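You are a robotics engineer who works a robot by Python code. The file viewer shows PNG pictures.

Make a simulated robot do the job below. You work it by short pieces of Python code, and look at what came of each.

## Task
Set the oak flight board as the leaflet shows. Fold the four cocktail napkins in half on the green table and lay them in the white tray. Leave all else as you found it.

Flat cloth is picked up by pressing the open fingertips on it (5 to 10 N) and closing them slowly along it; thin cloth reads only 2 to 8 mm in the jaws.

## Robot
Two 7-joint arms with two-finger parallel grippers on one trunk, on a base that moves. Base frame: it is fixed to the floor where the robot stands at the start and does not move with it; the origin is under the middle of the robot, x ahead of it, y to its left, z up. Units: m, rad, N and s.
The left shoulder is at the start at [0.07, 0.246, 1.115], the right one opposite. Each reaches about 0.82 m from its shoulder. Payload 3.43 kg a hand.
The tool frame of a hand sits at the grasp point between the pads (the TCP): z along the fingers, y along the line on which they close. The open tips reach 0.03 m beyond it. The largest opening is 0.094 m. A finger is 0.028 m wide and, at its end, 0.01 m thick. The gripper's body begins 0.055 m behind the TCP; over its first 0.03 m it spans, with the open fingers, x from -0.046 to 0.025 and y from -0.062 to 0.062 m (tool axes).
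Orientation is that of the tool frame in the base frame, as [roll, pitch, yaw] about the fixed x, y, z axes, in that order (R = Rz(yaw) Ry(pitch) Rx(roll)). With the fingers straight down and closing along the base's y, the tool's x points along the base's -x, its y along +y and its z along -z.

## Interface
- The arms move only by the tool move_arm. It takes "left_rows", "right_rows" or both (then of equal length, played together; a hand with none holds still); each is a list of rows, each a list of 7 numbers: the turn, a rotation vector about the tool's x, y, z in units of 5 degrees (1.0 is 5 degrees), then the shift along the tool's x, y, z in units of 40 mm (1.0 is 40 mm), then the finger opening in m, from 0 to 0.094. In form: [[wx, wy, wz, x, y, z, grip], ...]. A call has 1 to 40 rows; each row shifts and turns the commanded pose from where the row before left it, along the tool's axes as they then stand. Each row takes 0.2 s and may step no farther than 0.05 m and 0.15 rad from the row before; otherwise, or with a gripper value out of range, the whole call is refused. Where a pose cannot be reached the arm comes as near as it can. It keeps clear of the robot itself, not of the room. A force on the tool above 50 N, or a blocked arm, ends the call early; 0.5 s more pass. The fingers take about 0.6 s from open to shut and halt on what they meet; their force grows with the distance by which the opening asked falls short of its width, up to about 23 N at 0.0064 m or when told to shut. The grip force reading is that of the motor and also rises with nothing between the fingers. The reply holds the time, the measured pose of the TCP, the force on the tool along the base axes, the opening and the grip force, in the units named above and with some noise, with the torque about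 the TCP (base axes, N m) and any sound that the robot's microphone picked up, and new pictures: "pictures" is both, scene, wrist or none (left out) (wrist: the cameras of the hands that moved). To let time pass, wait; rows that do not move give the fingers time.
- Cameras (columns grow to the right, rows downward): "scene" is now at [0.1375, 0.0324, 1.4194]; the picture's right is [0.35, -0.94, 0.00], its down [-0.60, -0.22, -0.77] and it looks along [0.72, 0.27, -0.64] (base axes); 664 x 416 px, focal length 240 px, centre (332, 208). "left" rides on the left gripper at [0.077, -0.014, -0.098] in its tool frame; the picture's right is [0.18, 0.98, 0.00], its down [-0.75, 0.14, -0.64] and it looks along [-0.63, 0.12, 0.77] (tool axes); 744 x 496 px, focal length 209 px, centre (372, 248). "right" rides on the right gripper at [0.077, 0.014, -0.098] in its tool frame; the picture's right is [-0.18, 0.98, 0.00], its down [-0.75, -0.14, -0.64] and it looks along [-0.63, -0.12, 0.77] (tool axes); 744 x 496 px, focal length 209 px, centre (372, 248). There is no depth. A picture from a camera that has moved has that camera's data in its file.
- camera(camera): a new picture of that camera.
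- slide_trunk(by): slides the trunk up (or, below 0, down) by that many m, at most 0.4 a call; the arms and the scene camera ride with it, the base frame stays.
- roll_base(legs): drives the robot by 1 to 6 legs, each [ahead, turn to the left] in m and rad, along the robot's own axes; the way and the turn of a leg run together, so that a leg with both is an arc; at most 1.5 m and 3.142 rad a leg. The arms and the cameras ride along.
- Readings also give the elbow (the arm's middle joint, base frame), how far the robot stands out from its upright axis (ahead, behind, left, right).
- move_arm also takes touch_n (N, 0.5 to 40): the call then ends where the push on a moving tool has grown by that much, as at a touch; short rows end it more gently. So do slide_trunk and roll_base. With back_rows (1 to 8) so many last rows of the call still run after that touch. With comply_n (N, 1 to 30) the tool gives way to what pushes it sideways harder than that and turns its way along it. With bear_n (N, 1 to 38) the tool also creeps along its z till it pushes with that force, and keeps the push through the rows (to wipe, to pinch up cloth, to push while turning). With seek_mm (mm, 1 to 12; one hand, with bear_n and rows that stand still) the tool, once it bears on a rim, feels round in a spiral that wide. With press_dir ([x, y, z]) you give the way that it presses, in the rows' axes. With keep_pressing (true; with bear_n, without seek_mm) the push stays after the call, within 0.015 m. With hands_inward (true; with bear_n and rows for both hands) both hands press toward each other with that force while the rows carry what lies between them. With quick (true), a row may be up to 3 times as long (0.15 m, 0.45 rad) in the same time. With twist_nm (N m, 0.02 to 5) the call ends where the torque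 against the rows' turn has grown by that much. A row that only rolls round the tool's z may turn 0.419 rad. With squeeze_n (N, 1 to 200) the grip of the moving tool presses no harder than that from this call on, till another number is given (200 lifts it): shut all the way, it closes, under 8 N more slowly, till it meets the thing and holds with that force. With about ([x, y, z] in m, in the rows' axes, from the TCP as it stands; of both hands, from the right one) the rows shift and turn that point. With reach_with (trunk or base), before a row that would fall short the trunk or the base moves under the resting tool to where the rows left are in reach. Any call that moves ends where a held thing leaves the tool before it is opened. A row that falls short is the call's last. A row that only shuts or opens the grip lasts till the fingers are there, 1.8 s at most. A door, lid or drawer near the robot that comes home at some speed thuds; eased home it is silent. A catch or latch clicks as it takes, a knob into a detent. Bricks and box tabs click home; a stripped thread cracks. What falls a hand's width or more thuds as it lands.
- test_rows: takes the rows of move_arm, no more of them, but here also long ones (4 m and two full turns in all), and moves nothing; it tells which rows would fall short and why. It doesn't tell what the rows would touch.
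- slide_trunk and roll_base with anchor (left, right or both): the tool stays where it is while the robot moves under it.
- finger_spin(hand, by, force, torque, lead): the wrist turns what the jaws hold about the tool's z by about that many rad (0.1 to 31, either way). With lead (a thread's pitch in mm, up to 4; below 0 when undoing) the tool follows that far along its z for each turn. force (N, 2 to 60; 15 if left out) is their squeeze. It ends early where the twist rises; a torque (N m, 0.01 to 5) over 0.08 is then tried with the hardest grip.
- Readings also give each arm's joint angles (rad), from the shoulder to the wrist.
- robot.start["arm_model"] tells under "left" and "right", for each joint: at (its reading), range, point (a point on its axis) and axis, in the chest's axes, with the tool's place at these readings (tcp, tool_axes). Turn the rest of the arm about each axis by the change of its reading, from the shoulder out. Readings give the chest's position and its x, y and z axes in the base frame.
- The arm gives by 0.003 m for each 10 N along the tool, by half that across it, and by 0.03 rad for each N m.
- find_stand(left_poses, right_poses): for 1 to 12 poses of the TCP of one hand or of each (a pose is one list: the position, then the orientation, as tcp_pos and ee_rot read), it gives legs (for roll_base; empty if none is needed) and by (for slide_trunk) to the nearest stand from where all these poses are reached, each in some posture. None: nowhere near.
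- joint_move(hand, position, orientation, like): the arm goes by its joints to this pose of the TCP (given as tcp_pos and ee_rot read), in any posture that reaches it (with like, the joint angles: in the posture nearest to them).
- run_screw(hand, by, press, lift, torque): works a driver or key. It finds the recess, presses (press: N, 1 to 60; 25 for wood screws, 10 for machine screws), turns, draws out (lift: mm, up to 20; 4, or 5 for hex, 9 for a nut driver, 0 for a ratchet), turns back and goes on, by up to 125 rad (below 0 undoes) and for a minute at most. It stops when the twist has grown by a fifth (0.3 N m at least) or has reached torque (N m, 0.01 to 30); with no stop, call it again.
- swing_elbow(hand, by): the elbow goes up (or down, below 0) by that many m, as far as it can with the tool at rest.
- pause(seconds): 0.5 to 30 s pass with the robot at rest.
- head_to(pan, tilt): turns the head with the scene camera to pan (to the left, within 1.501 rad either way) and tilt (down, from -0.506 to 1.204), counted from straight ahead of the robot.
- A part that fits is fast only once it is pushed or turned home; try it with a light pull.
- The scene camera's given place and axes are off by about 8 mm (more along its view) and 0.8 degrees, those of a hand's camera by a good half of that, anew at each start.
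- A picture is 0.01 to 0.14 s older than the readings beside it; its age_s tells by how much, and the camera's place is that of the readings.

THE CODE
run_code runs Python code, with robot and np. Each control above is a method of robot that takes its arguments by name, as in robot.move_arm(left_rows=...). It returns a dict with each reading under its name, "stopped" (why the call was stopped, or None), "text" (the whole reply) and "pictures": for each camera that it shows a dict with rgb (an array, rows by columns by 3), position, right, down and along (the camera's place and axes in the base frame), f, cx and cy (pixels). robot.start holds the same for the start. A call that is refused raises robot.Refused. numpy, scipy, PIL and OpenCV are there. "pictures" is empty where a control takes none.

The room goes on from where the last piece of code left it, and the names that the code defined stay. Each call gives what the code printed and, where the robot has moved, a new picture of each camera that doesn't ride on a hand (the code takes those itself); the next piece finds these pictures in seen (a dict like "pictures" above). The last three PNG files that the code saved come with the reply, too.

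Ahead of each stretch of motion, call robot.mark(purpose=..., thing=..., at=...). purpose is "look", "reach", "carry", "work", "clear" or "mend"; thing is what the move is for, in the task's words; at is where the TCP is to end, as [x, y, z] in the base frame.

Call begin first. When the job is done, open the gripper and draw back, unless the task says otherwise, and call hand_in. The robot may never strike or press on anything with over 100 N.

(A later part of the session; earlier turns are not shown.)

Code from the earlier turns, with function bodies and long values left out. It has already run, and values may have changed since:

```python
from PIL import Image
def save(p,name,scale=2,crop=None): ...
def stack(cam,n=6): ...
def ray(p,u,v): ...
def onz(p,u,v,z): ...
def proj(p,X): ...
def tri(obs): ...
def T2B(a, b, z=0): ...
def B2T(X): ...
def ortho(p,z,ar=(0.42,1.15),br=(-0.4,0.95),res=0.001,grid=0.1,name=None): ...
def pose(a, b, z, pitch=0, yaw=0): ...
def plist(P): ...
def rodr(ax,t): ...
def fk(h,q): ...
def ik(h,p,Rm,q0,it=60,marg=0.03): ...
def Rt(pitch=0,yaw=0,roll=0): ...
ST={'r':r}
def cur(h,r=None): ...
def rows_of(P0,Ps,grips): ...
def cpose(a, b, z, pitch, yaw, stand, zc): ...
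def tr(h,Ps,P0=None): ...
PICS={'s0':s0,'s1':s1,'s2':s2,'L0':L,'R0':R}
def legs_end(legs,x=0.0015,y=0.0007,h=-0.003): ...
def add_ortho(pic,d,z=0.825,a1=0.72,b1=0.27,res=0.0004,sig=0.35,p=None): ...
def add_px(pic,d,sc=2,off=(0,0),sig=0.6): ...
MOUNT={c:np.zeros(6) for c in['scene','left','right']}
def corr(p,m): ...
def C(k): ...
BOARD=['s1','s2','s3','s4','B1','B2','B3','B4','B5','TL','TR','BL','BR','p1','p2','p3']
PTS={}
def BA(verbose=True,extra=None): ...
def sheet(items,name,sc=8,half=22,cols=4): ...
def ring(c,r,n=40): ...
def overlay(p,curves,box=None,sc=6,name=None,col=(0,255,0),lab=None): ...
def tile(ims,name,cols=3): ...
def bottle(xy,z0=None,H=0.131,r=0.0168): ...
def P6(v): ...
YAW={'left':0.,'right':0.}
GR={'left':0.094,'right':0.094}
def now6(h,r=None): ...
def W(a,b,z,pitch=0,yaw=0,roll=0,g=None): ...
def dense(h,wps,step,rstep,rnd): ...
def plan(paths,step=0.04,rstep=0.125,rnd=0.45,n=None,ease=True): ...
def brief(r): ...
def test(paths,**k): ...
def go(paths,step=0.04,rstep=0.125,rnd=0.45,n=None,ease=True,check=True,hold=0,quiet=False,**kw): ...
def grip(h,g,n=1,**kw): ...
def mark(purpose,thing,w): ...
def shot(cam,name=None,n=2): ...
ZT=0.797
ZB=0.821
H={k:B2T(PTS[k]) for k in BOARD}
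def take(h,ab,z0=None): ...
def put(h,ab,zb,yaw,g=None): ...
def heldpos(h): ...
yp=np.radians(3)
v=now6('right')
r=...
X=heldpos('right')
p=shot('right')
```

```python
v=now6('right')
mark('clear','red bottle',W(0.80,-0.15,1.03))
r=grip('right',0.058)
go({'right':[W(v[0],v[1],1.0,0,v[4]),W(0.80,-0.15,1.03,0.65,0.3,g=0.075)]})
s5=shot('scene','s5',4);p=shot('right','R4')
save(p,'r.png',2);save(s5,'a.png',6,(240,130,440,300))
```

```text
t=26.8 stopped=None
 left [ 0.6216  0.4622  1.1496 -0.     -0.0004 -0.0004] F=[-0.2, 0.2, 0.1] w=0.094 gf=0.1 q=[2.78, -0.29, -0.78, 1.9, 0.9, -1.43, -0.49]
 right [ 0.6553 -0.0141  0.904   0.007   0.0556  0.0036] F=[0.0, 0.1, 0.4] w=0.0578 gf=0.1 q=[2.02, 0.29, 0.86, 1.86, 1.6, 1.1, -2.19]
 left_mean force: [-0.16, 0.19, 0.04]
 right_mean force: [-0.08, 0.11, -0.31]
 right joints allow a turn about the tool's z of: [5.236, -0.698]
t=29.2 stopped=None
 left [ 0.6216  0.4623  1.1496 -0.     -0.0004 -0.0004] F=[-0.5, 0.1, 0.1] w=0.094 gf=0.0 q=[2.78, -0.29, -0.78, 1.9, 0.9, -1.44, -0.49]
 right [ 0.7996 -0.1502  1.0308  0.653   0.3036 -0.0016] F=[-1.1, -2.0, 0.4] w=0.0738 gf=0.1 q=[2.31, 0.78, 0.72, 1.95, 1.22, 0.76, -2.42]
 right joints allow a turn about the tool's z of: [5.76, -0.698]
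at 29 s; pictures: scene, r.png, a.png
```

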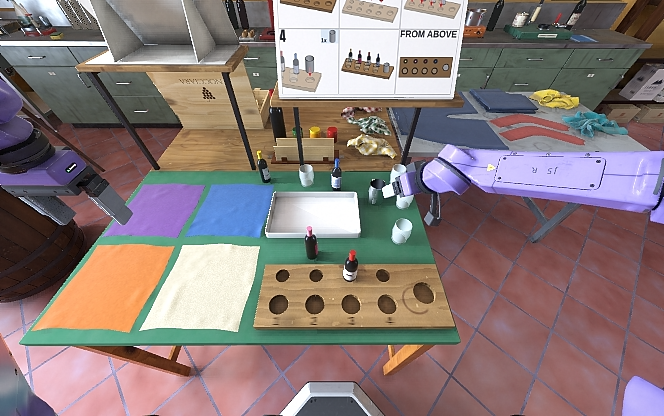

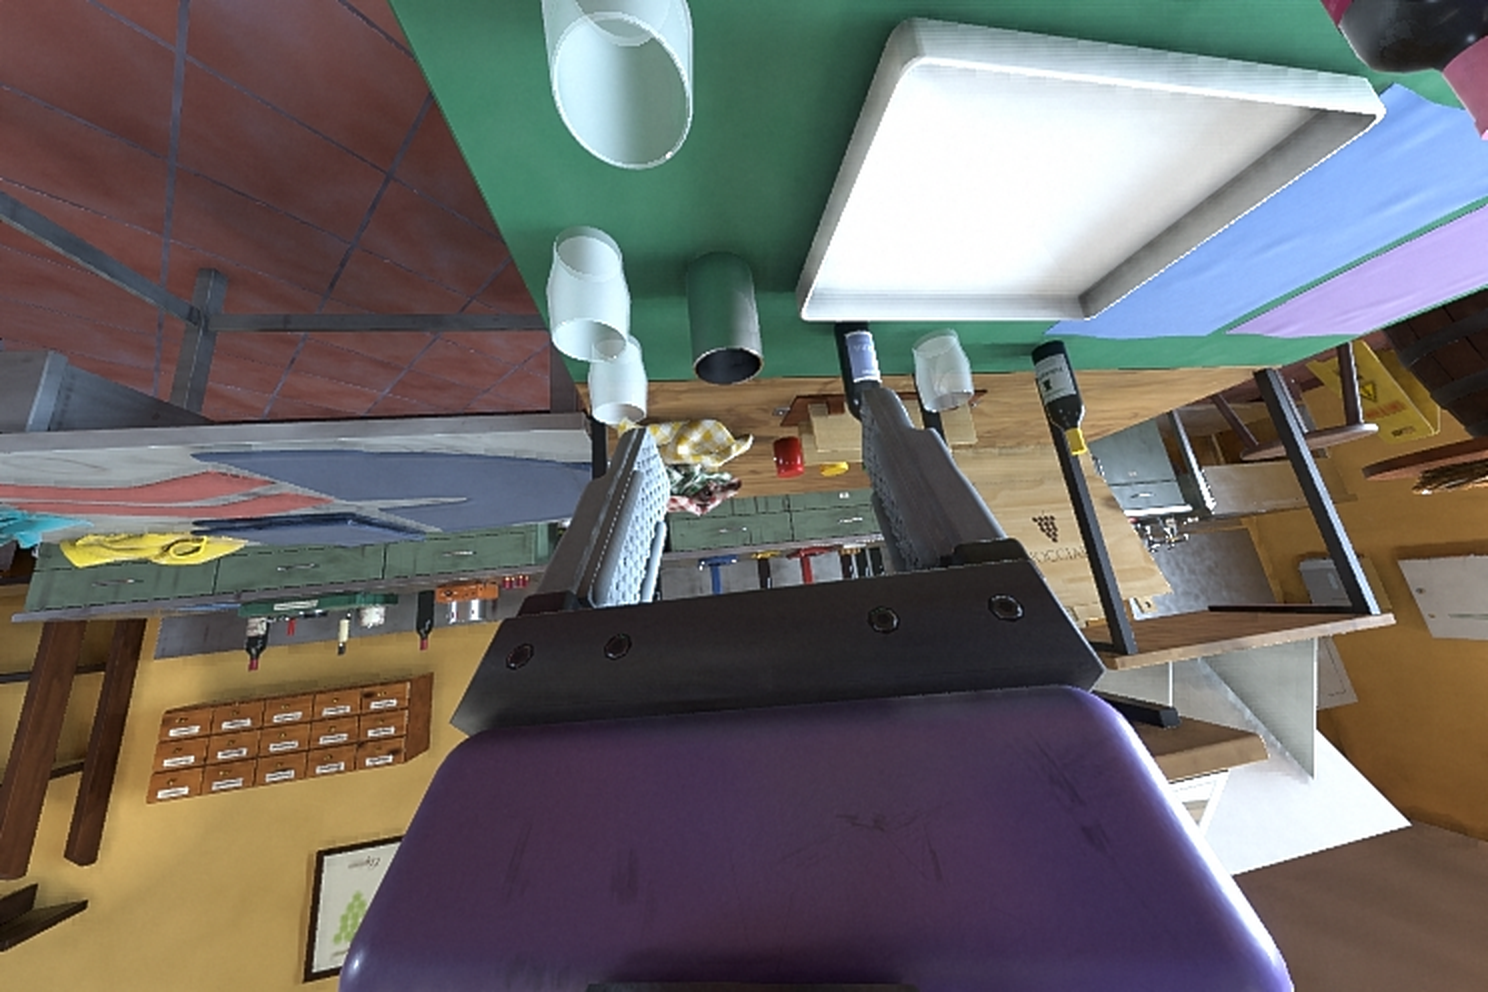

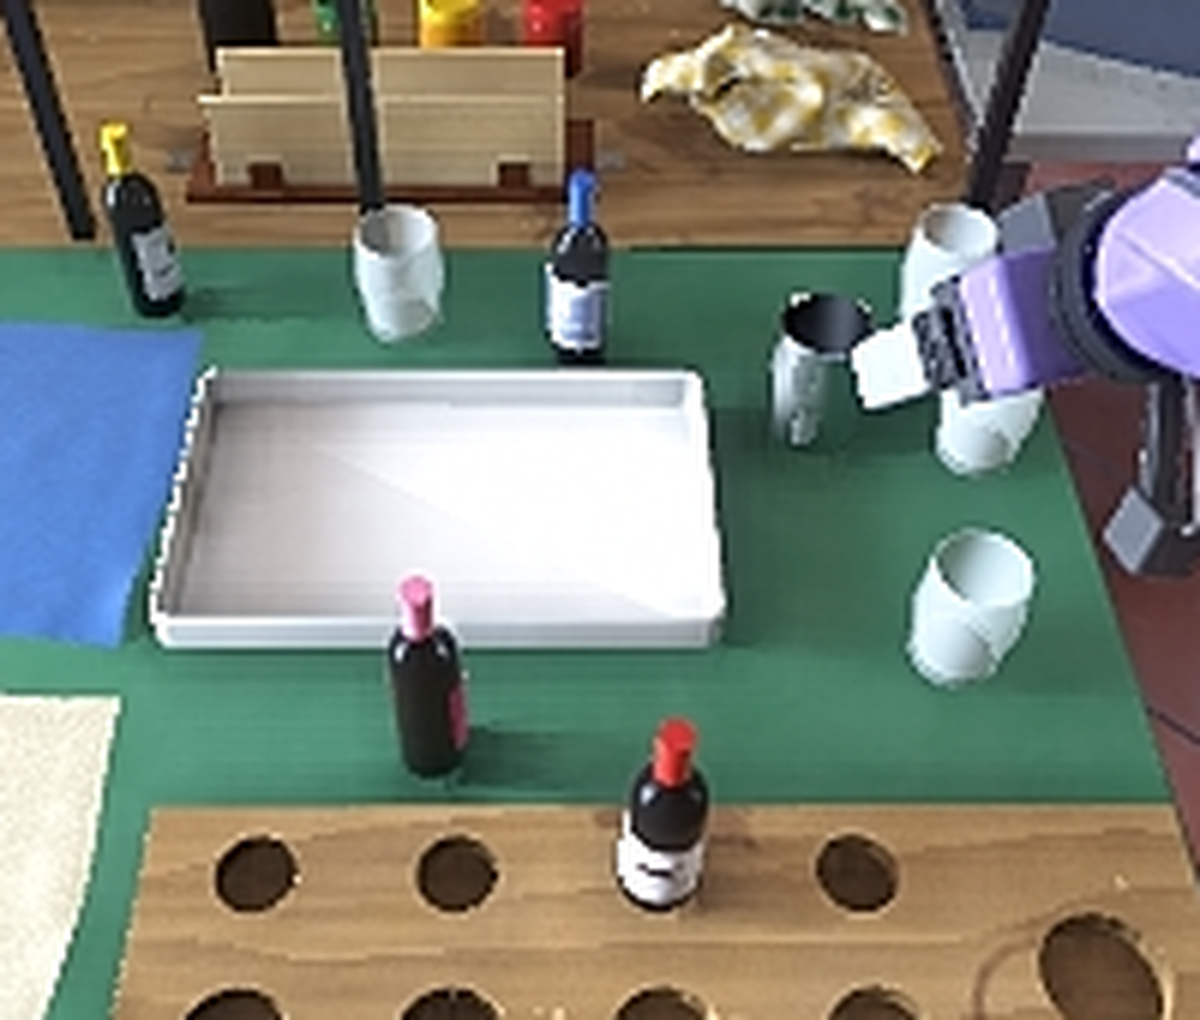

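```python
BA(False);H={k:B2T(PTS[k]) for k in BOARD};pink=B2T(PTS['pinkT']);print(pink,H['s2'],H['s3'],MOUNT)
def chest(r=None):
    r=r or ST['r'];return np.array(r['chest position']),np.array(r['chest axes']).T
def ikw(h,w,q0,it=200):
    c,A=chest();p,Rm=P6(w);return ik(h,A.T@(p-c),A.T@Rm.as_matrix(),q0,it)
def fkw(h,q):
    c,A=chest();P,Q,pts,_=fk(h,q);return A@P+c,A@Q,pts@A.T+c
ypk=np.radians(105)
w=W(pink[0],pink[1],1.02,0,ypk)
q,e=ikw('left',w,[2.2,0.3,0.85,1.6,1.8,1.3,-0.6]);print(q,e)
q0=np.array(ST['r']['left_joint angles'])
for t in np.linspace(0,1,11):
    P,Q,pts=fkw('left',q0+t*(q-q0));print(round(t,1),B2T(P),B2T(Q[:,2]),'wrist',B2T(pts[5]),'elbow',B2T(pts[3]))
```

```text
[0.7349 0.0964 0.9382] [0.6552 0.0793 0.8215] [ 0.6555 -0.0159  0.8215] {'scene': array([-0.0014,  0.0049,  0.0012, -0.0011,  0.0028, -0.0025]), 'left': array([-0.0013,  0.0017, -0.0056, -0.0026,  0.0059,  0.0036]), 'right': array([-0.0039, -0.0029, -0.0045,  0.0026, -0.0048, -0.0032])}
[ 2.1916  0.2736  0.8827  1.572   1.8363  1.3753 -0.7532] 7.6030499102511485e-06
0.0 [0.6213 0.4621 1.1496] [-0.0006 -0.0007 -1.    ] wrist [0.6214 0.4622 1.3396] elbow [0.4093 0.2192 1.433 ]
0.1 [0.6999 0.4234 1.108 ] [ 0.1944 -0.045  -0.9799] wrist [0.6629 0.432  1.2942] elbow [0.428  0.2315 1.4262]
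0.2 [0.7647 0.3765 1.0754] [ 0.3696 -0.0965 -0.9241] wrist [0.6945 0.3948 1.251 ] elbow [0.4455 0.2435 1.4178]
0.3 [0.8144 0.3284 1.0519] [ 0.5138 -0.1275 -0.8484] wrist [0.7167 0.3526 1.2131] elbow [0.4615 0.255  1.4083]
0.4 [0.8482 0.2843 1.0352] [ 0.6181 -0.1204 -0.7768] wrist [0.7308 0.3071 1.1828] elbow [0.4761 0.2664 1.3978]
0.5 [0.8662 0.2468 1.0222] [ 0.6738 -0.0742 -0.7351] wrist [0.7381 0.2608 1.1619] elbow [0.4892 0.2777 1.3866]
0.6 [0.8681 0.2152 1.0107] [ 0.6712 -0.0046 -0.7413] wrist [0.7406 0.2161 1.1515] elbow [0.5008 0.2891 1.3749]
0.7 [0.8542 0.1867 1.0006] [ 0.6013  0.0609 -0.7966] wrist [0.7399 0.1751 1.1519] elbow [0.5108 0.3006 1.3629]
0.8 [0.8254 0.158  0.995 ] [ 0.4606  0.0933 -0.8827] wrist [0.7379 0.1403 1.1627] elbow [0.5194 0.3125 1.3506]
0.9 [0.7843 0.1275 0.9994] [ 0.2545  0.0734 -0.9643] wrist [0.7359 0.1135 1.1826] elbow [0.5264 0.3247 1.3382]
1.0 [0.7349 0.0964 1.02  ] [-0.  0. -1.] wrist [0.735  0.0963 1.21  ] elbow [0.5319 0.3374 1.3258]
at 29 s; pictures: none, as the robot has not moved
```

```python
mark('reach','pink bottle',W(pink[0],pink[1],0.894))
p_,R_=P6(w)
r=robot.joint_move(hand='left',position=[float(x) for x in p_],orientation=[float(x) for x in R_.as_euler('xyz')],like=[float(x) for x in q]);ST['r']=r;YAW['left']=ypk;brief(r)
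p=shot('left','L2');save(p,'l.png',2)
ortho(p,ZB,ar=(0.5,0.72),br=(-0.29,0.27),res=0.0004,grid=0.05,name='a.png');
overlay(p,bottle(PTS['pinkT'],H=0.141,r=0.0178),name='b.png');
```

```text
t=32.9 stopped=None
 left [ 0.7347  0.0963  1.0198 -0.004   1.8326 -0.0036] F=[0.6, 0.3, 0.1] w=0.094 gf=0.0 q=[2.19, 0.28, 0.88, 1.58, 1.83, 1.37, -0.74]
 right [ 0.7998 -0.1504  1.0305  0.653   0.3016  0.0004] F=[-0.6, -2.2, 0.3] w=0.0738 gf=0.1 q=[2.31, 0.78, 0.71, 1.95, 1.22, 0.76, -2.42]
at 33 s; pictures: scene, l.png, a.png, b.png
```

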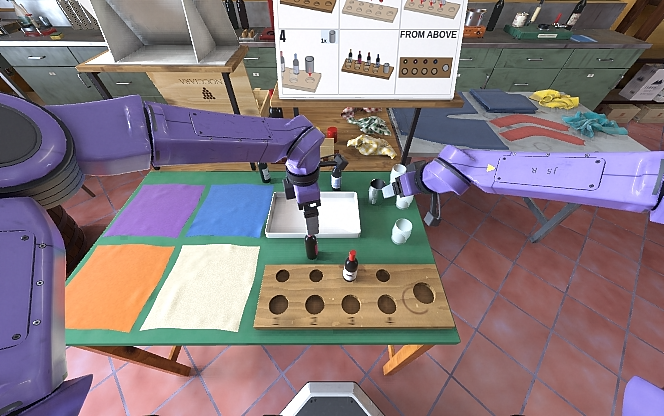

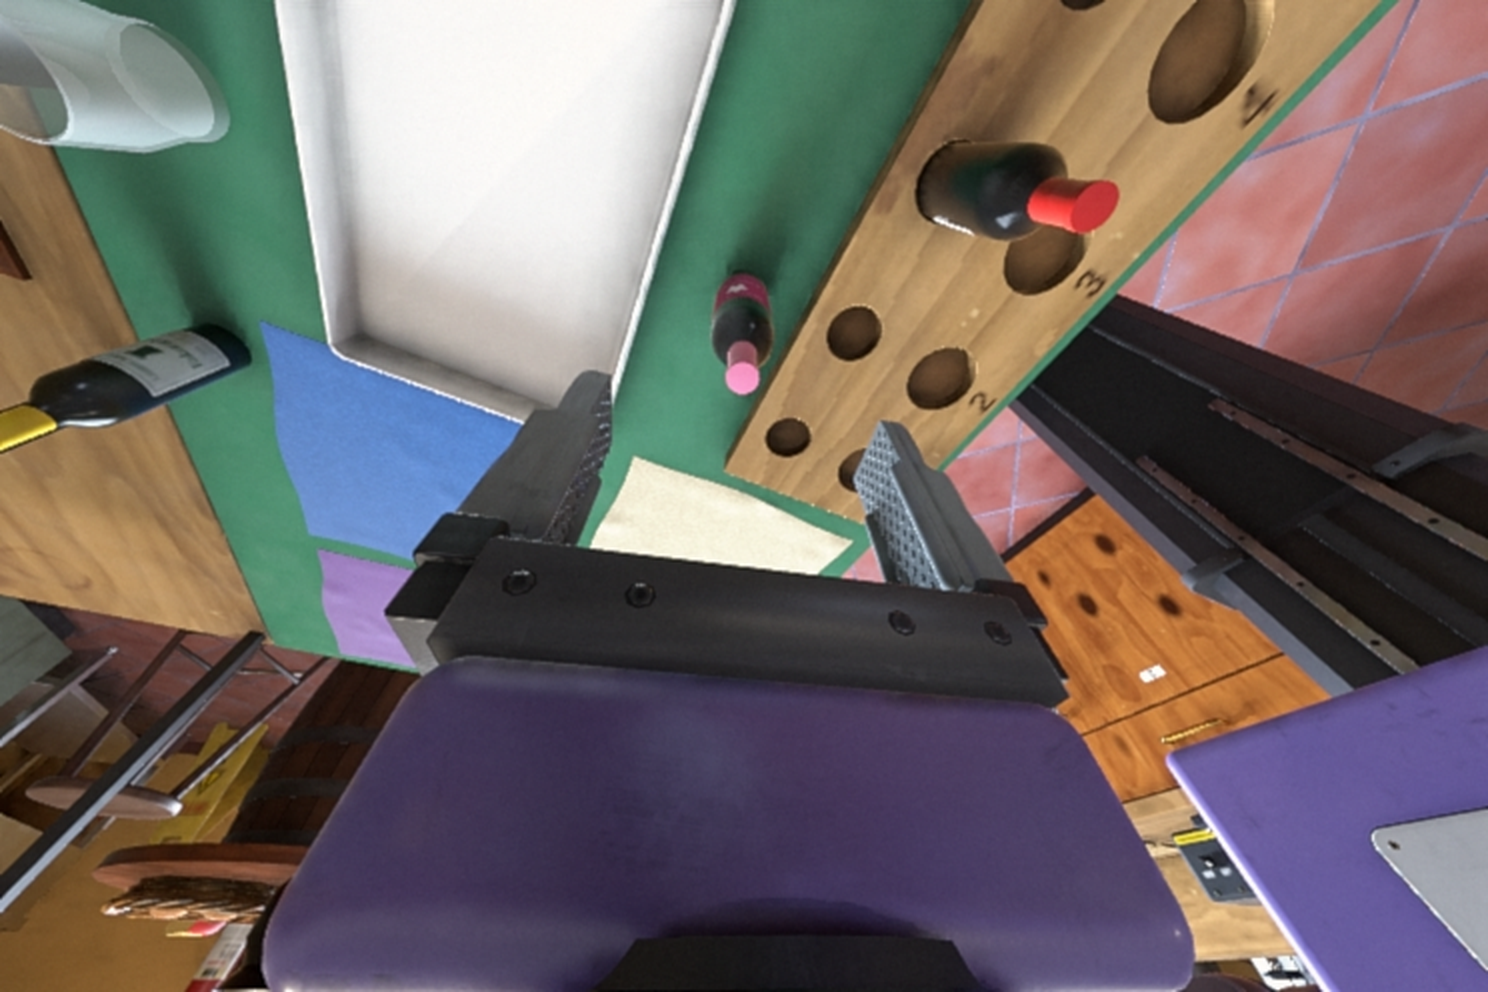

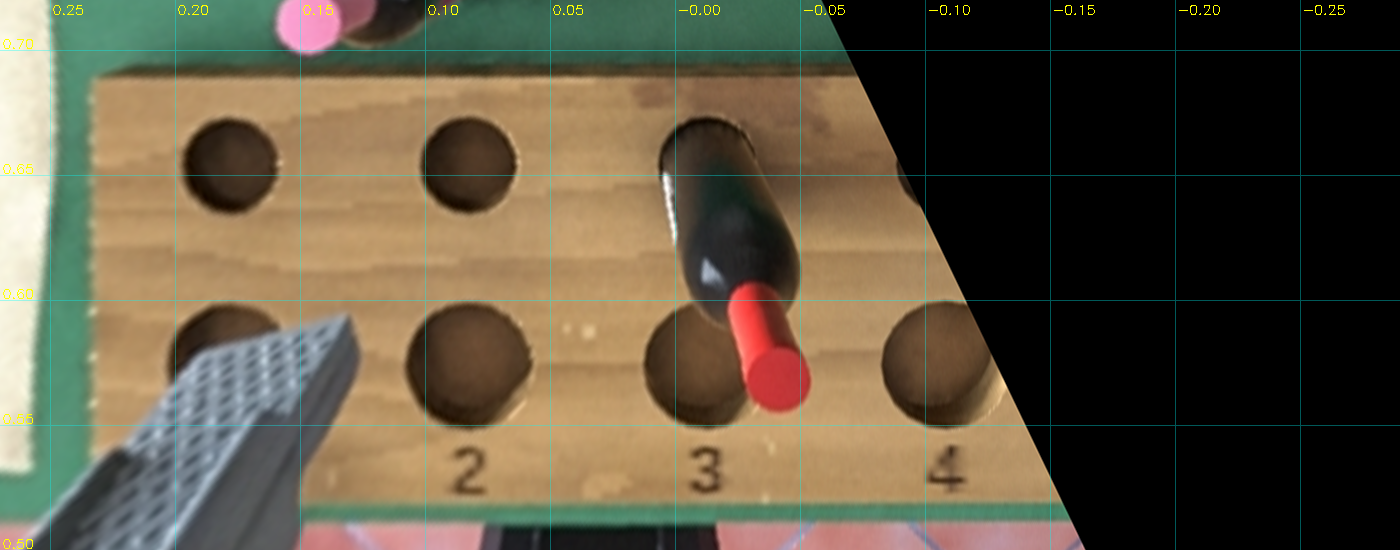

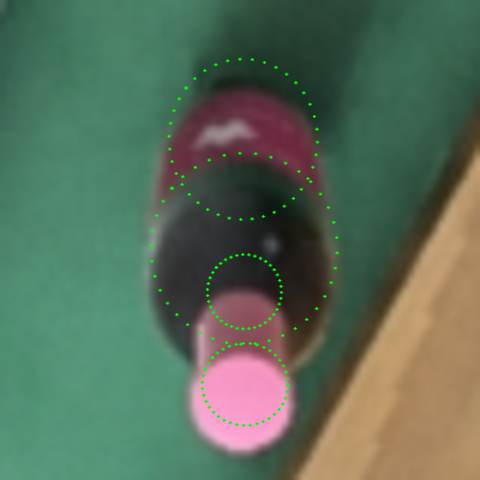

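```python
add_ortho('L2',dict(s1=(231,166),s2=(469,165),B2=(469,365),B3=(707,364),B4=(945,364),TL=(93,77),p1=(589,331),pinkT=(309,23)),z=ZB,p=p,sig=0.4)
add_px('L2',dict(cFR=(634,457),cNR=(853,541),bFR=(260,321),bFL=(309,534),pFR=(318,550)))
add_px('s5',dict(bFR=(203,332),yelT=(115,130),bluT=(582,178)),6,(240,130),0.5)
add_px('R4',dict(bFR=(1044,334),yelT=(1080,449)))
add_px('R0',dict(yelT=(1299,668)));add_px('L1',dict(bluT=(313,587)))
add_px('s0',dict(yelT=(445,451),bluT=(641,474)),3,(130,0),0.6)
BA(False);H={k:B2T(PTS[k]) for k in BOARD};pink=B2T(PTS['pinkT']);print(pink,H['s2'],B2T(PTS['yelT']),B2T(PTS['bluT']),MOUNT)
GR['left']=0.094
go({'left':[W(pink[0],pink[1],0.965,0,ypk,g=0.065),W(pink[0],pink[1],0.894,0,ypk,g=0.06)]},step=0.03)
r=grip('left',0.0,squeeze_n=18)
take('left',pink)
```

```text
[0.7345 0.0968 0.9389] [0.6548 0.0795 0.8222] [1.0794 0.3026 0.9347] [1.034  0.0174 0.9375] {'scene': array([-0.0003,  0.0049,  0.0004, -0.0011,  0.001 , -0.0043]), 'left': array([-0.0017,  0.0011, -0.0073, -0.0023,  0.0087,  0.0021]), 'right': array([-0.0043, -0.0027, -0.0051,  0.0023, -0.0033, -0.0048])}
t=34.5 stopped=None
 left [0.7345 0.0972 0.8939 0.009  1.8326 0.0036] F=[0.0, 0.0, 0.3] w=0.0611 gf=0.1 q=[1.94, 0.22, 0.82, 1.53, 1.73, 1.15, -0.6]
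 right [ 0.7998 -0.1504  1.0306  0.653   0.3016 -0.0016] F=[-0.6, -2.1, 0.5] w=0.0738 gf=0.1 q=[2.31, 0.78, 0.71, 1.95, 1.22, 0.76, -2.42]
 left joints allow a turn about the tool's z of: [2.269, -4.014]
t=36.0 stopped=None
 left [0.7343 0.097  0.894  0.009  1.8326 0.0016] F=[0.7, 0.9, 0.2] w=0.0357 gf=18.4 q=[1.94, 0.22, 0.82, 1.53, 1.73, 1.15, -0.6]
 right [ 0.8    -0.1505  1.0305  0.653   0.3016  0.0004] F=[-0.5, -2.3, -0.1] w=0.0738 gf=0.0 q=[2.31, 0.78, 0.71, 1.95, 1.22, 0.76, -2.42]
 left_mean force: [-0.01, 0.36, 0.3]
 right_mean force: [-0.68, -2.22, 0.25]
 left joints allow a turn about the tool's z of: [2.269, -4.014]
bottom in tool [ 0.0011 -0.0002  0.097 ]
at 36 s; pictures: scene
```

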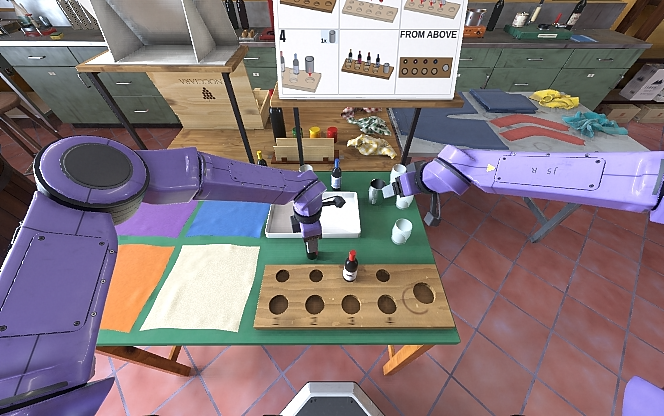

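```python
yp=np.radians(-10)
mark('carry','pink bottle',put('left',H['s2'],0.807,yp))
go({'left':[put('left',pink,ZT+0.05,ypk),put('left',H['s2'],ZB+0.035,yp+0.3),put('left',H['s2'],ZB+0.004,yp)]},rstep=0.13,step=0.03)
def fitview(h,hole,rh,rb,name='r.png',hw=45,sc=11,pic=None):
    p=shot(h,pic);X=heldpos(h);print('held',B2T(X),'hole',H[hole]);u,v=proj(p,PTS[hole]).astype(int)
    overlay(p,[ring(PTS[hole],rh,60),ring(X,rb,30)],box=(u-hw,v-hw,u+hw,v+hw),sc=sc,name=name,lab=h);return p
p=fitview('left','s2',0.0195,0.0178,pic='L3')
ortho(p,ZB,ar=(0.5,0.72),br=(-0.29,0.27),res=0.0004,grid=0.05,name='a.png');
```

```text
t=40.3 stopped=None
 left [ 0.6554  0.0802  0.9223  0.007  -0.1714 -0.0016] F=[-0.4, 0.2, -1.2] w=0.0357 gf=18.3 q=[2.05, 0.31, 0.9, 1.87, 1.6, 1.15, -2.33]
 right [ 0.8    -0.1505  1.0305  0.653   0.3016  0.0004] F=[-0.4, -2.3, 0.1] w=0.0738 gf=0.0 q=[2.31, 0.78, 0.71, 1.95, 1.22, 0.76, -2.42]
 left joints allow a turn about the tool's z of: [0.524, -5.411]
held [0.6549 0.08   0.8253] hole [0.6548 0.0795 0.8222]
at 40 s; pictures: scene, r.png, a.png
```

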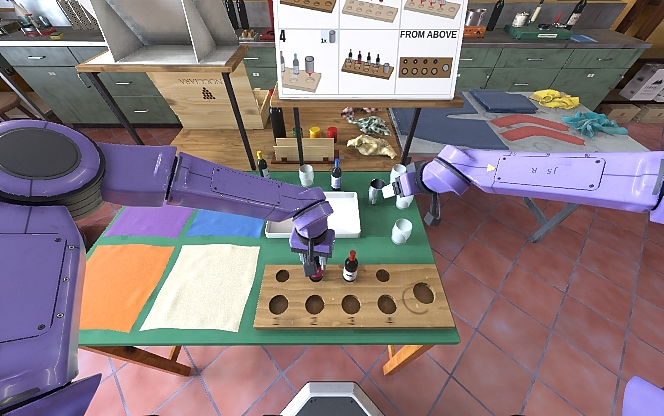

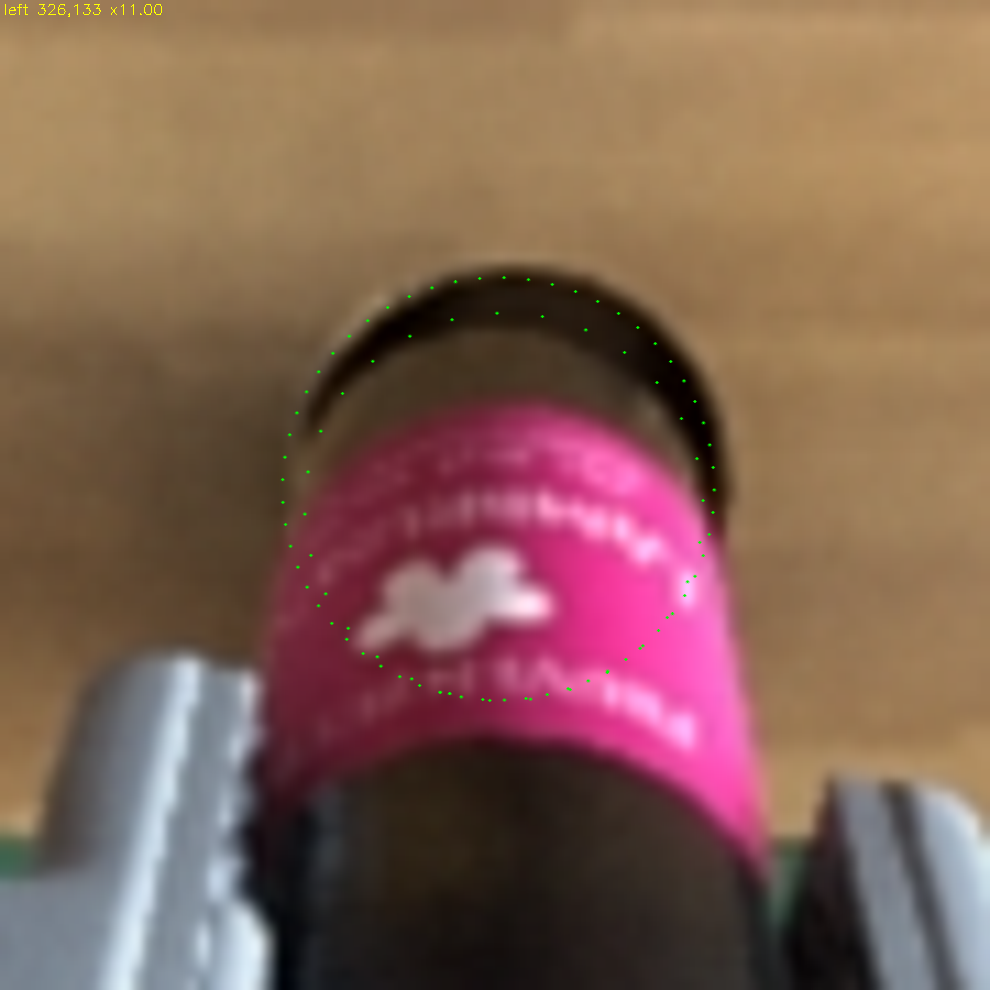

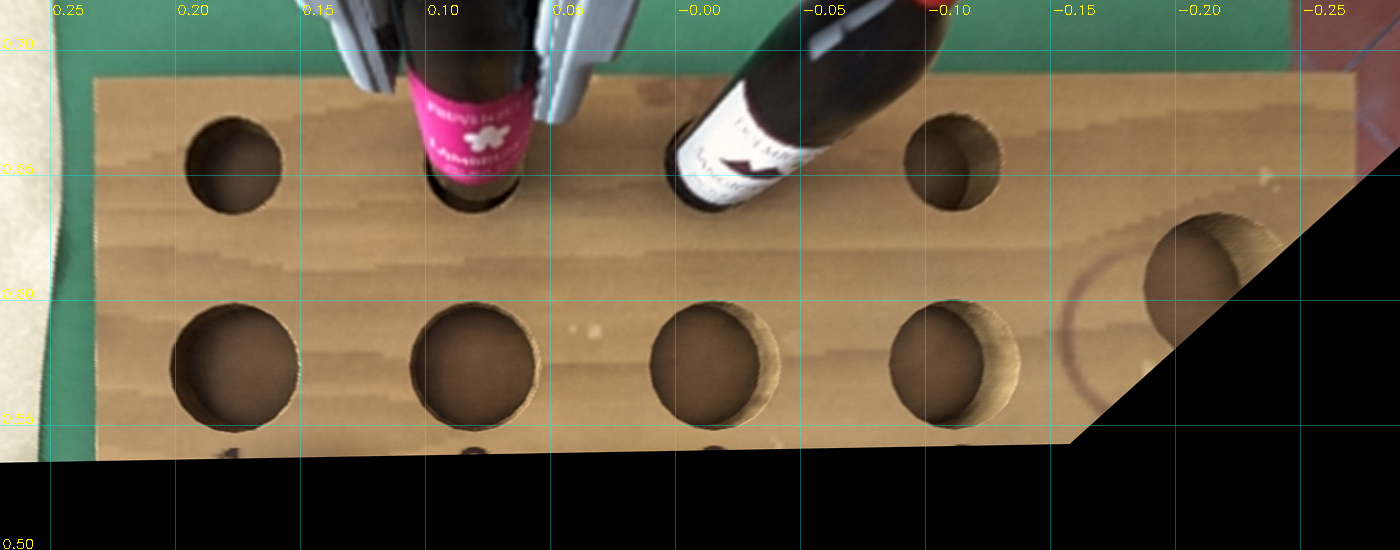

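```python
add_ortho('L3',dict(s1=(234,165),s4=(953,162),B1=(235,367),B2=(475,366.5),B3=(715,365.5),B4=(955,364),TL=(94,77),TR=(1356,73),p1=(595,331),p3=(1266,176)),z=ZB,p=p,sig=0.4)
def lower(h,da,db,depth=0.02,f=4):
    v=now6(h)
    r=go({h:[W(v[0]+da,v[1]+db,v[2]-0.001,*v[3:]),W(v[0]+da,v[1]+db,v[2]-depth,*v[3:])]},step=0.003,rnd=0.1,ease=False,touch_n=f)
    print('foot',B2T(heldpos(h)));return r
r=lower('left',-0.0011,0.0011,0.023)
p=fitview('left','s2',0.0195,0.0178,sc=7)
```

```text
t=42.6 stopped=stopped in row 8 (left hand): the force on the tool changed by as much as was asked; the commanded pose now lies on the row's line, as far along as the tool got
 left [ 0.6545  0.0807  0.904   0.005  -0.1694 -0.0016] F=[-0.2, 0.2, -1.3] w=0.0357 gf=18.4 q=[2.01, 0.3, 0.88, 1.86, 1.58, 1.12, -2.3]
 right [ 0.8001 -0.1502  1.0302  0.651   0.3016 -0.0016] F=[-1.1, -2.2, 0.2] w=0.0738 gf=0.0 q=[2.31, 0.78, 0.71, 1.95, 1.22, 0.76, -2.42]
 left joints allow a turn about the tool's z of: [0.698, -5.236]
 stopped in row 8 (left hand): the force on the tool changed by as much as was asked; the commanded pose now lies on the row's line, as far along as the tool got
foot [0.6538 0.0805 0.807 ]
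held [0.6538 0.0805 0.807 ] hole [0.6548 0.0795 0.8222]
at 43 s; pictures: scene, r.png
```

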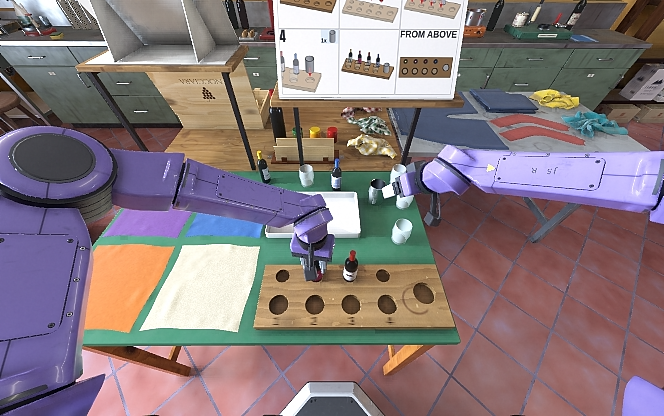

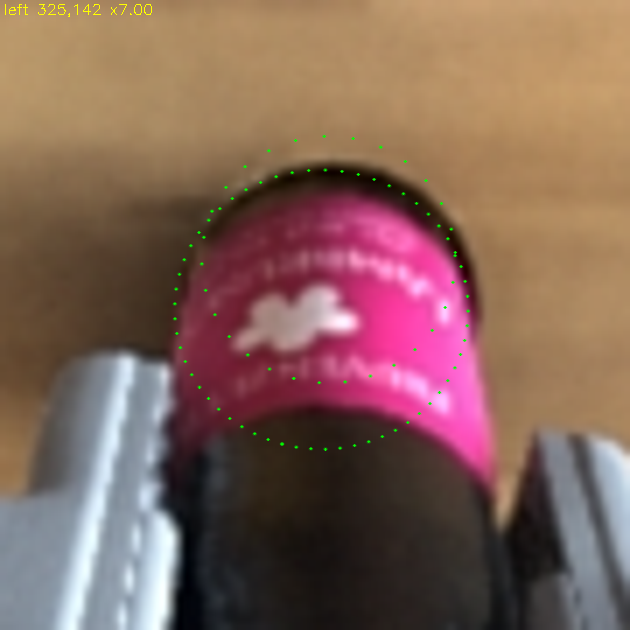

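```python
BA(False);H={k:B2T(PTS[k]) for k in BOARD};yel=B2T(PTS['yelT']);blu=B2T(PTS['bluT']);print(yel,blu)
c,A=chest();p=C('L2');o,d=ray(p,585,379);o=A.T@(o-c);d=A.T@d
for x in[0.12,0.135,0.15]: print('chest corner',o+d*(x-o[0])/d[0])
for uv in[(520,200),(665,345)]:
    o,d=ray(p,*uv);o=A.T@(o-c);d=A.T@d;print('column',[o+d*(y-o[1])/d[1] for y in(0.06,0.1)])
def sh(w,da=0,db=0,dz=0):
    w=w.copy();w[0]-=da;w[1]-=db;w[2]-=dz;return w
DA=0.12;LN=0.5;yy=np.radians(10);yb=np.radians(18)
def back(ab,z,pt,yaw,d,g=None): return W(ab[0]-d*np.sin(pt)*np.cos(yaw),ab[1]-d*np.sin(pt)*np.sin(yaw),z+d*np.cos(pt),pt,yaw,g=g)
wl=[sh(back(yel,0.885,LN,yy,0.11),DA),sh(back(yel,0.885,LN,yy,0),DA),sh(W(yel[0]-0.01,yel[1],0.94,LN,yy),DA),W(0.8,0.24,0.97,LN,-0.4),W(*H['s1'][:2],0.94,LN,-1.05),W(*H['s1'][:2],0.895,LN,-1.05)]
wr=[sh(back(blu,0.885,LN,yb,0.11),DA),sh(back(blu,0.885,LN,yb,0),DA),sh(W(blu[0],blu[1],0.95,LN,yb),DA),W(0.8,-0.1,0.99,LN,0.4),W(*H['s4'][:2],0.94,LN,0.5),W(*H['s4'][:2],0.895,LN,0.5)]
print(tr('left',[P6(w) for w in wl])['text']);print(tr('right',[P6(w) for w in wr])['text'])
```

```text
[1.0792 0.3025 0.935 ] [1.0338 0.0175 0.9376]
chest corner [ 0.12    0.1624 -0.1631]
chest corner [ 0.135   0.1564 -0.1592]
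chest corner [ 0.15    0.1504 -0.1554]
column [array([-0.0047,  0.06  , -0.6536]), array([-0.319 ,  0.1   , -0.9938])]
column [array([ 0.1309,  0.06  , -0.1672]), array([-0.1068,  0.1   , -0.2323])]
left hand would fall short: row 5 (row 5: joint 7 at its end (1 is at the shoulder); short by 0.057 m and 0.227 rad; another posture of the arm reaches the last pose; with reach_with the robot looks for a place from which the rows are in reach)
every row is in reach
at 43 s; pictures: scene
```

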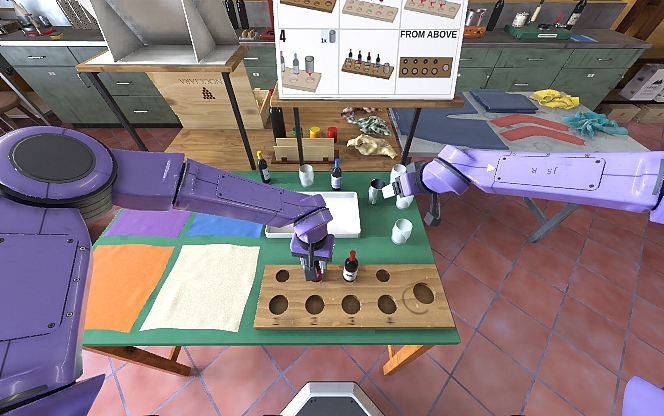

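```python
DA=0.135;yy=np.radians(28);ypy=np.radians(-38)
wl=[sh(back(yel,0.885,LN,yy,0.11),DA),sh(back(yel,0.885,LN,yy,0),DA),sh(W(yel[0]-0.01,yel[1],0.94,LN,yy),DA),W(0.8,0.24,0.97,LN,-0.2),W(*H['s1'][:2],0.94,LN,ypy),W(*H['s1'][:2],0.895,LN,ypy)]
t=tr('left',[P6(w) for w in wl]);print(t['text'])
assert 'every row is in reach' in t
v=now6('left')
stL=sh(W(yel[0]-0.11,yel[1]-0.045,0.98,LN,yy,g=0.07),DA);stR=sh(W(blu[0]-0.11,blu[1]-0.05,0.99,LN,yb,g=0.07),DA)
mark('clear','pink bottle',stL)
r=grip('left',0.058)
go({'left':[W(v[0],v[1],1.0,0,v[4]),stL]})
mark('reach','yellow and blue bottles',W(yel[0],yel[1],0.885))
r=robot.roll_base(legs=[[DA,0.0]]);ST['r']=r;brief(r);print(r['robot x, y, heading'],B2T(r['chest position']))
pL=shot('left','L4');pR=shot('right','R5');save(pL,'l.png',2);save(pR,'r.png',2)
```

```text
every row is in reach
t=43.1 stopped=None
 left [ 0.6544  0.0806  0.9041  0.005  -0.1694 -0.0016] F=[-0.2, 0.4, 0.1] w=0.0578 gf=0.1 q=[2.01, 0.3, 0.88, 1.86, 1.58, 1.12, -2.3]
 right [ 0.7999 -0.1504  1.0306  0.653   0.3016 -0.0016] F=[-0.6, -2.6, 0.4] w=0.0738 gf=0.0 q=[2.31, 0.78, 0.71, 1.95, 1.22, 0.76, -2.42]
 left_mean force: [-0.09, 0.08, -0.32]
 right_mean force: [-0.67, -2.32, 0.32]
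 left joints allow a turn about the tool's z of: [0.698, -5.236]
t=46.2 stopped=None
 left [ 0.8349  0.2574  0.9802  0.497   0.4866 -0.0066] F=[-0.1, -0.8, -0.4] w=0.0707 gf=0.0 q=[2.18, 0.47, 0.66, 1.64, 1.27, 1.08, -1.86]
 right [ 0.7998 -0.1503  1.0306  0.653   0.3016 -0.0016] F=[-0.6, -2.4, 0.1] w=0.0738 gf=0.0 q=[2.31, 0.78, 0.71, 1.95, 1.22, 0.76, -2.42]
 left joints allow a turn about the tool's z of: [1.047, -5.934]
t=48.3 stopped=None
 left [ 0.9699  0.2561  0.9803  0.501   0.4866 -0.0066] F=[0.1, -0.1, -0.5] w=0.0707 gf=0.0 q=[2.18, 0.47, 0.66, 1.65, 1.27, 1.08, -1.86]
 right [ 0.9359 -0.1514  1.0311  0.653   0.3016 -0.0016] F=[-0.4, -2.6, 0.2] w=0.0738 gf=0.0 q=[2.31, 0.78, 0.71, 1.95, 1.22, 0.76, -2.42]
[0.3295, 0.131, 0.276] [0.3549 0.0338 1.176 ]
at 48 s; pictures: scene, l.png, r.png
```

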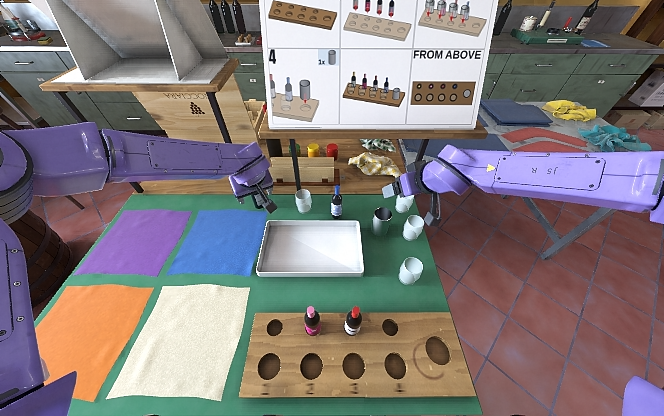

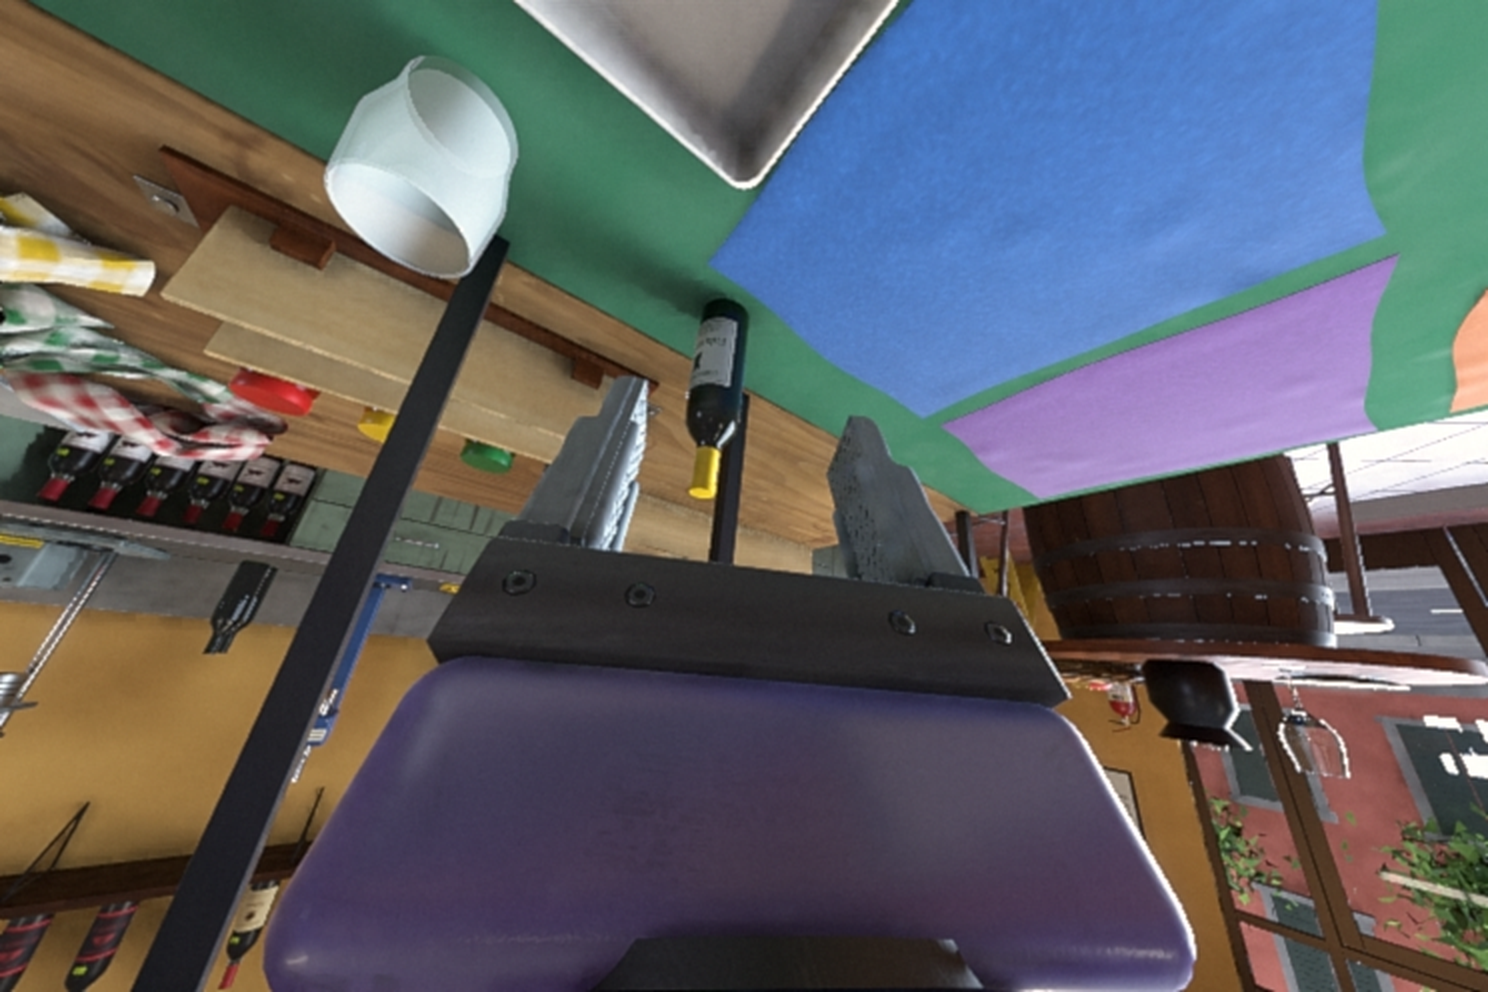

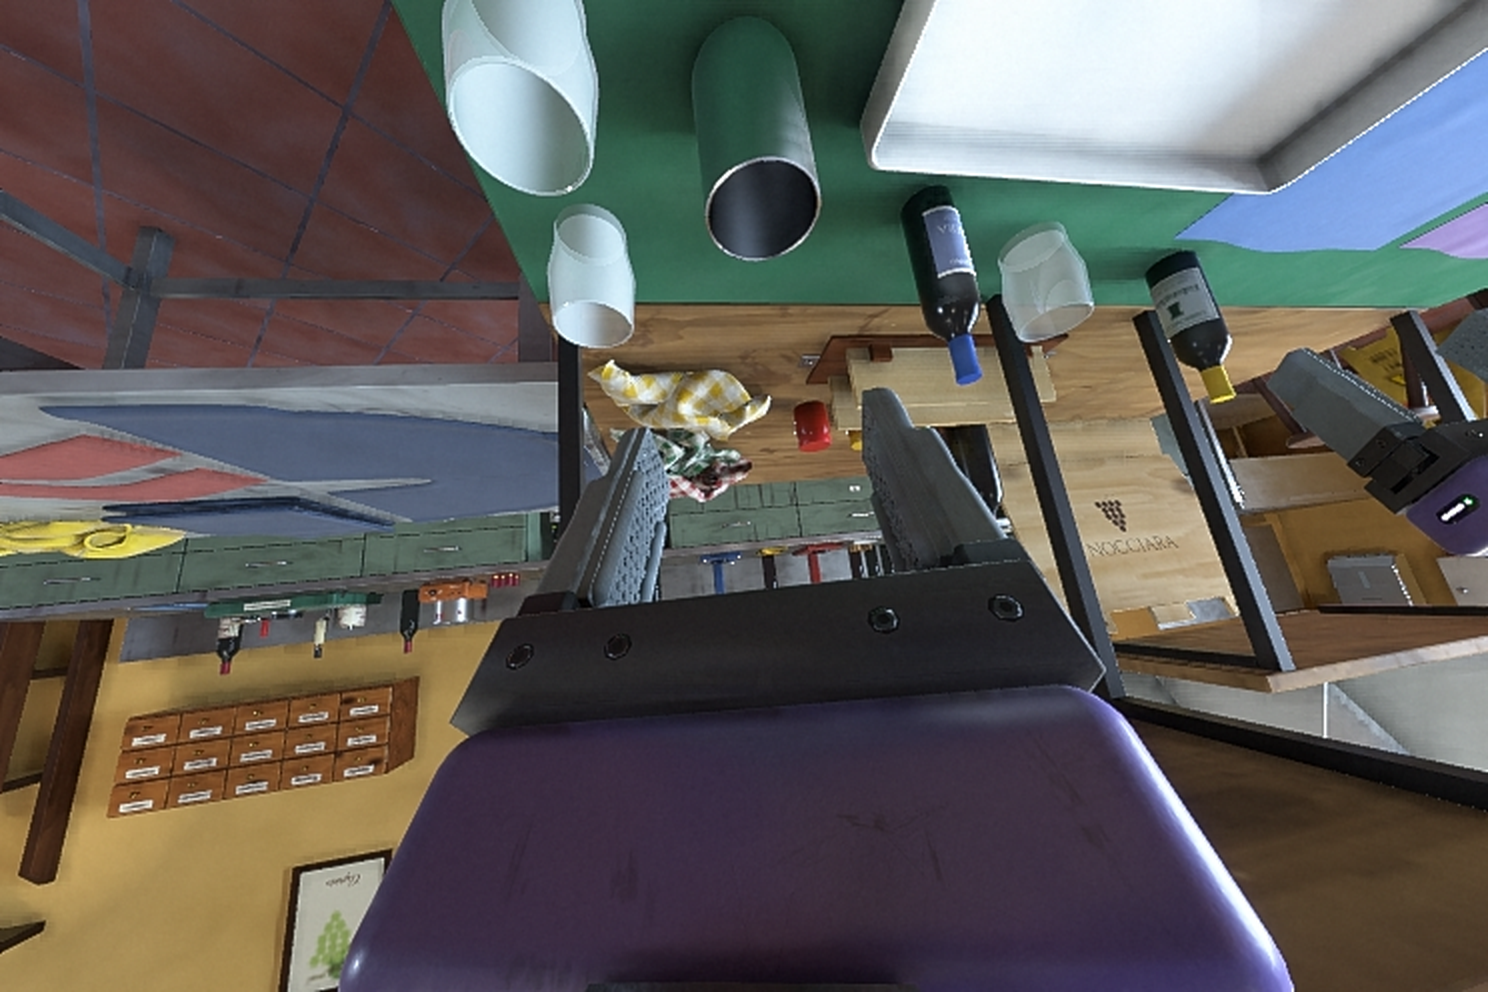

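```python
s6=shot('scene','s6',3)
tile([np.array(Image.fromarray(PICS[k]['rgb']).crop(b).resize((1380,420),Image.BICUBIC)) for k,b in[('s5',(40,35,500,175)),('s6',(30,45,490,185)),('s0',(130,40,590,180))]],'a.png',1)
add_px('L4',dict(yelT=(701,492),bFR=(709,265),bFL=(927,417),bNL=(1385,234),pNR=(1398,254),pFR=(942,425)),sig=0.5)
add_px('R5',dict(yelT=(1223,398),bluT=(969,379),bFR=(1175,238)),sig=0.5)
ortho(s6,ZB,ar=(0.5,0.72),br=(-0.29,0.27),res=0.0004,grid=0.05,name='b.png');
save(s6,'c.png',7,(280,175,440,295))
```

```text
at 48 s; pictures: a.png, b.png, c.png
```

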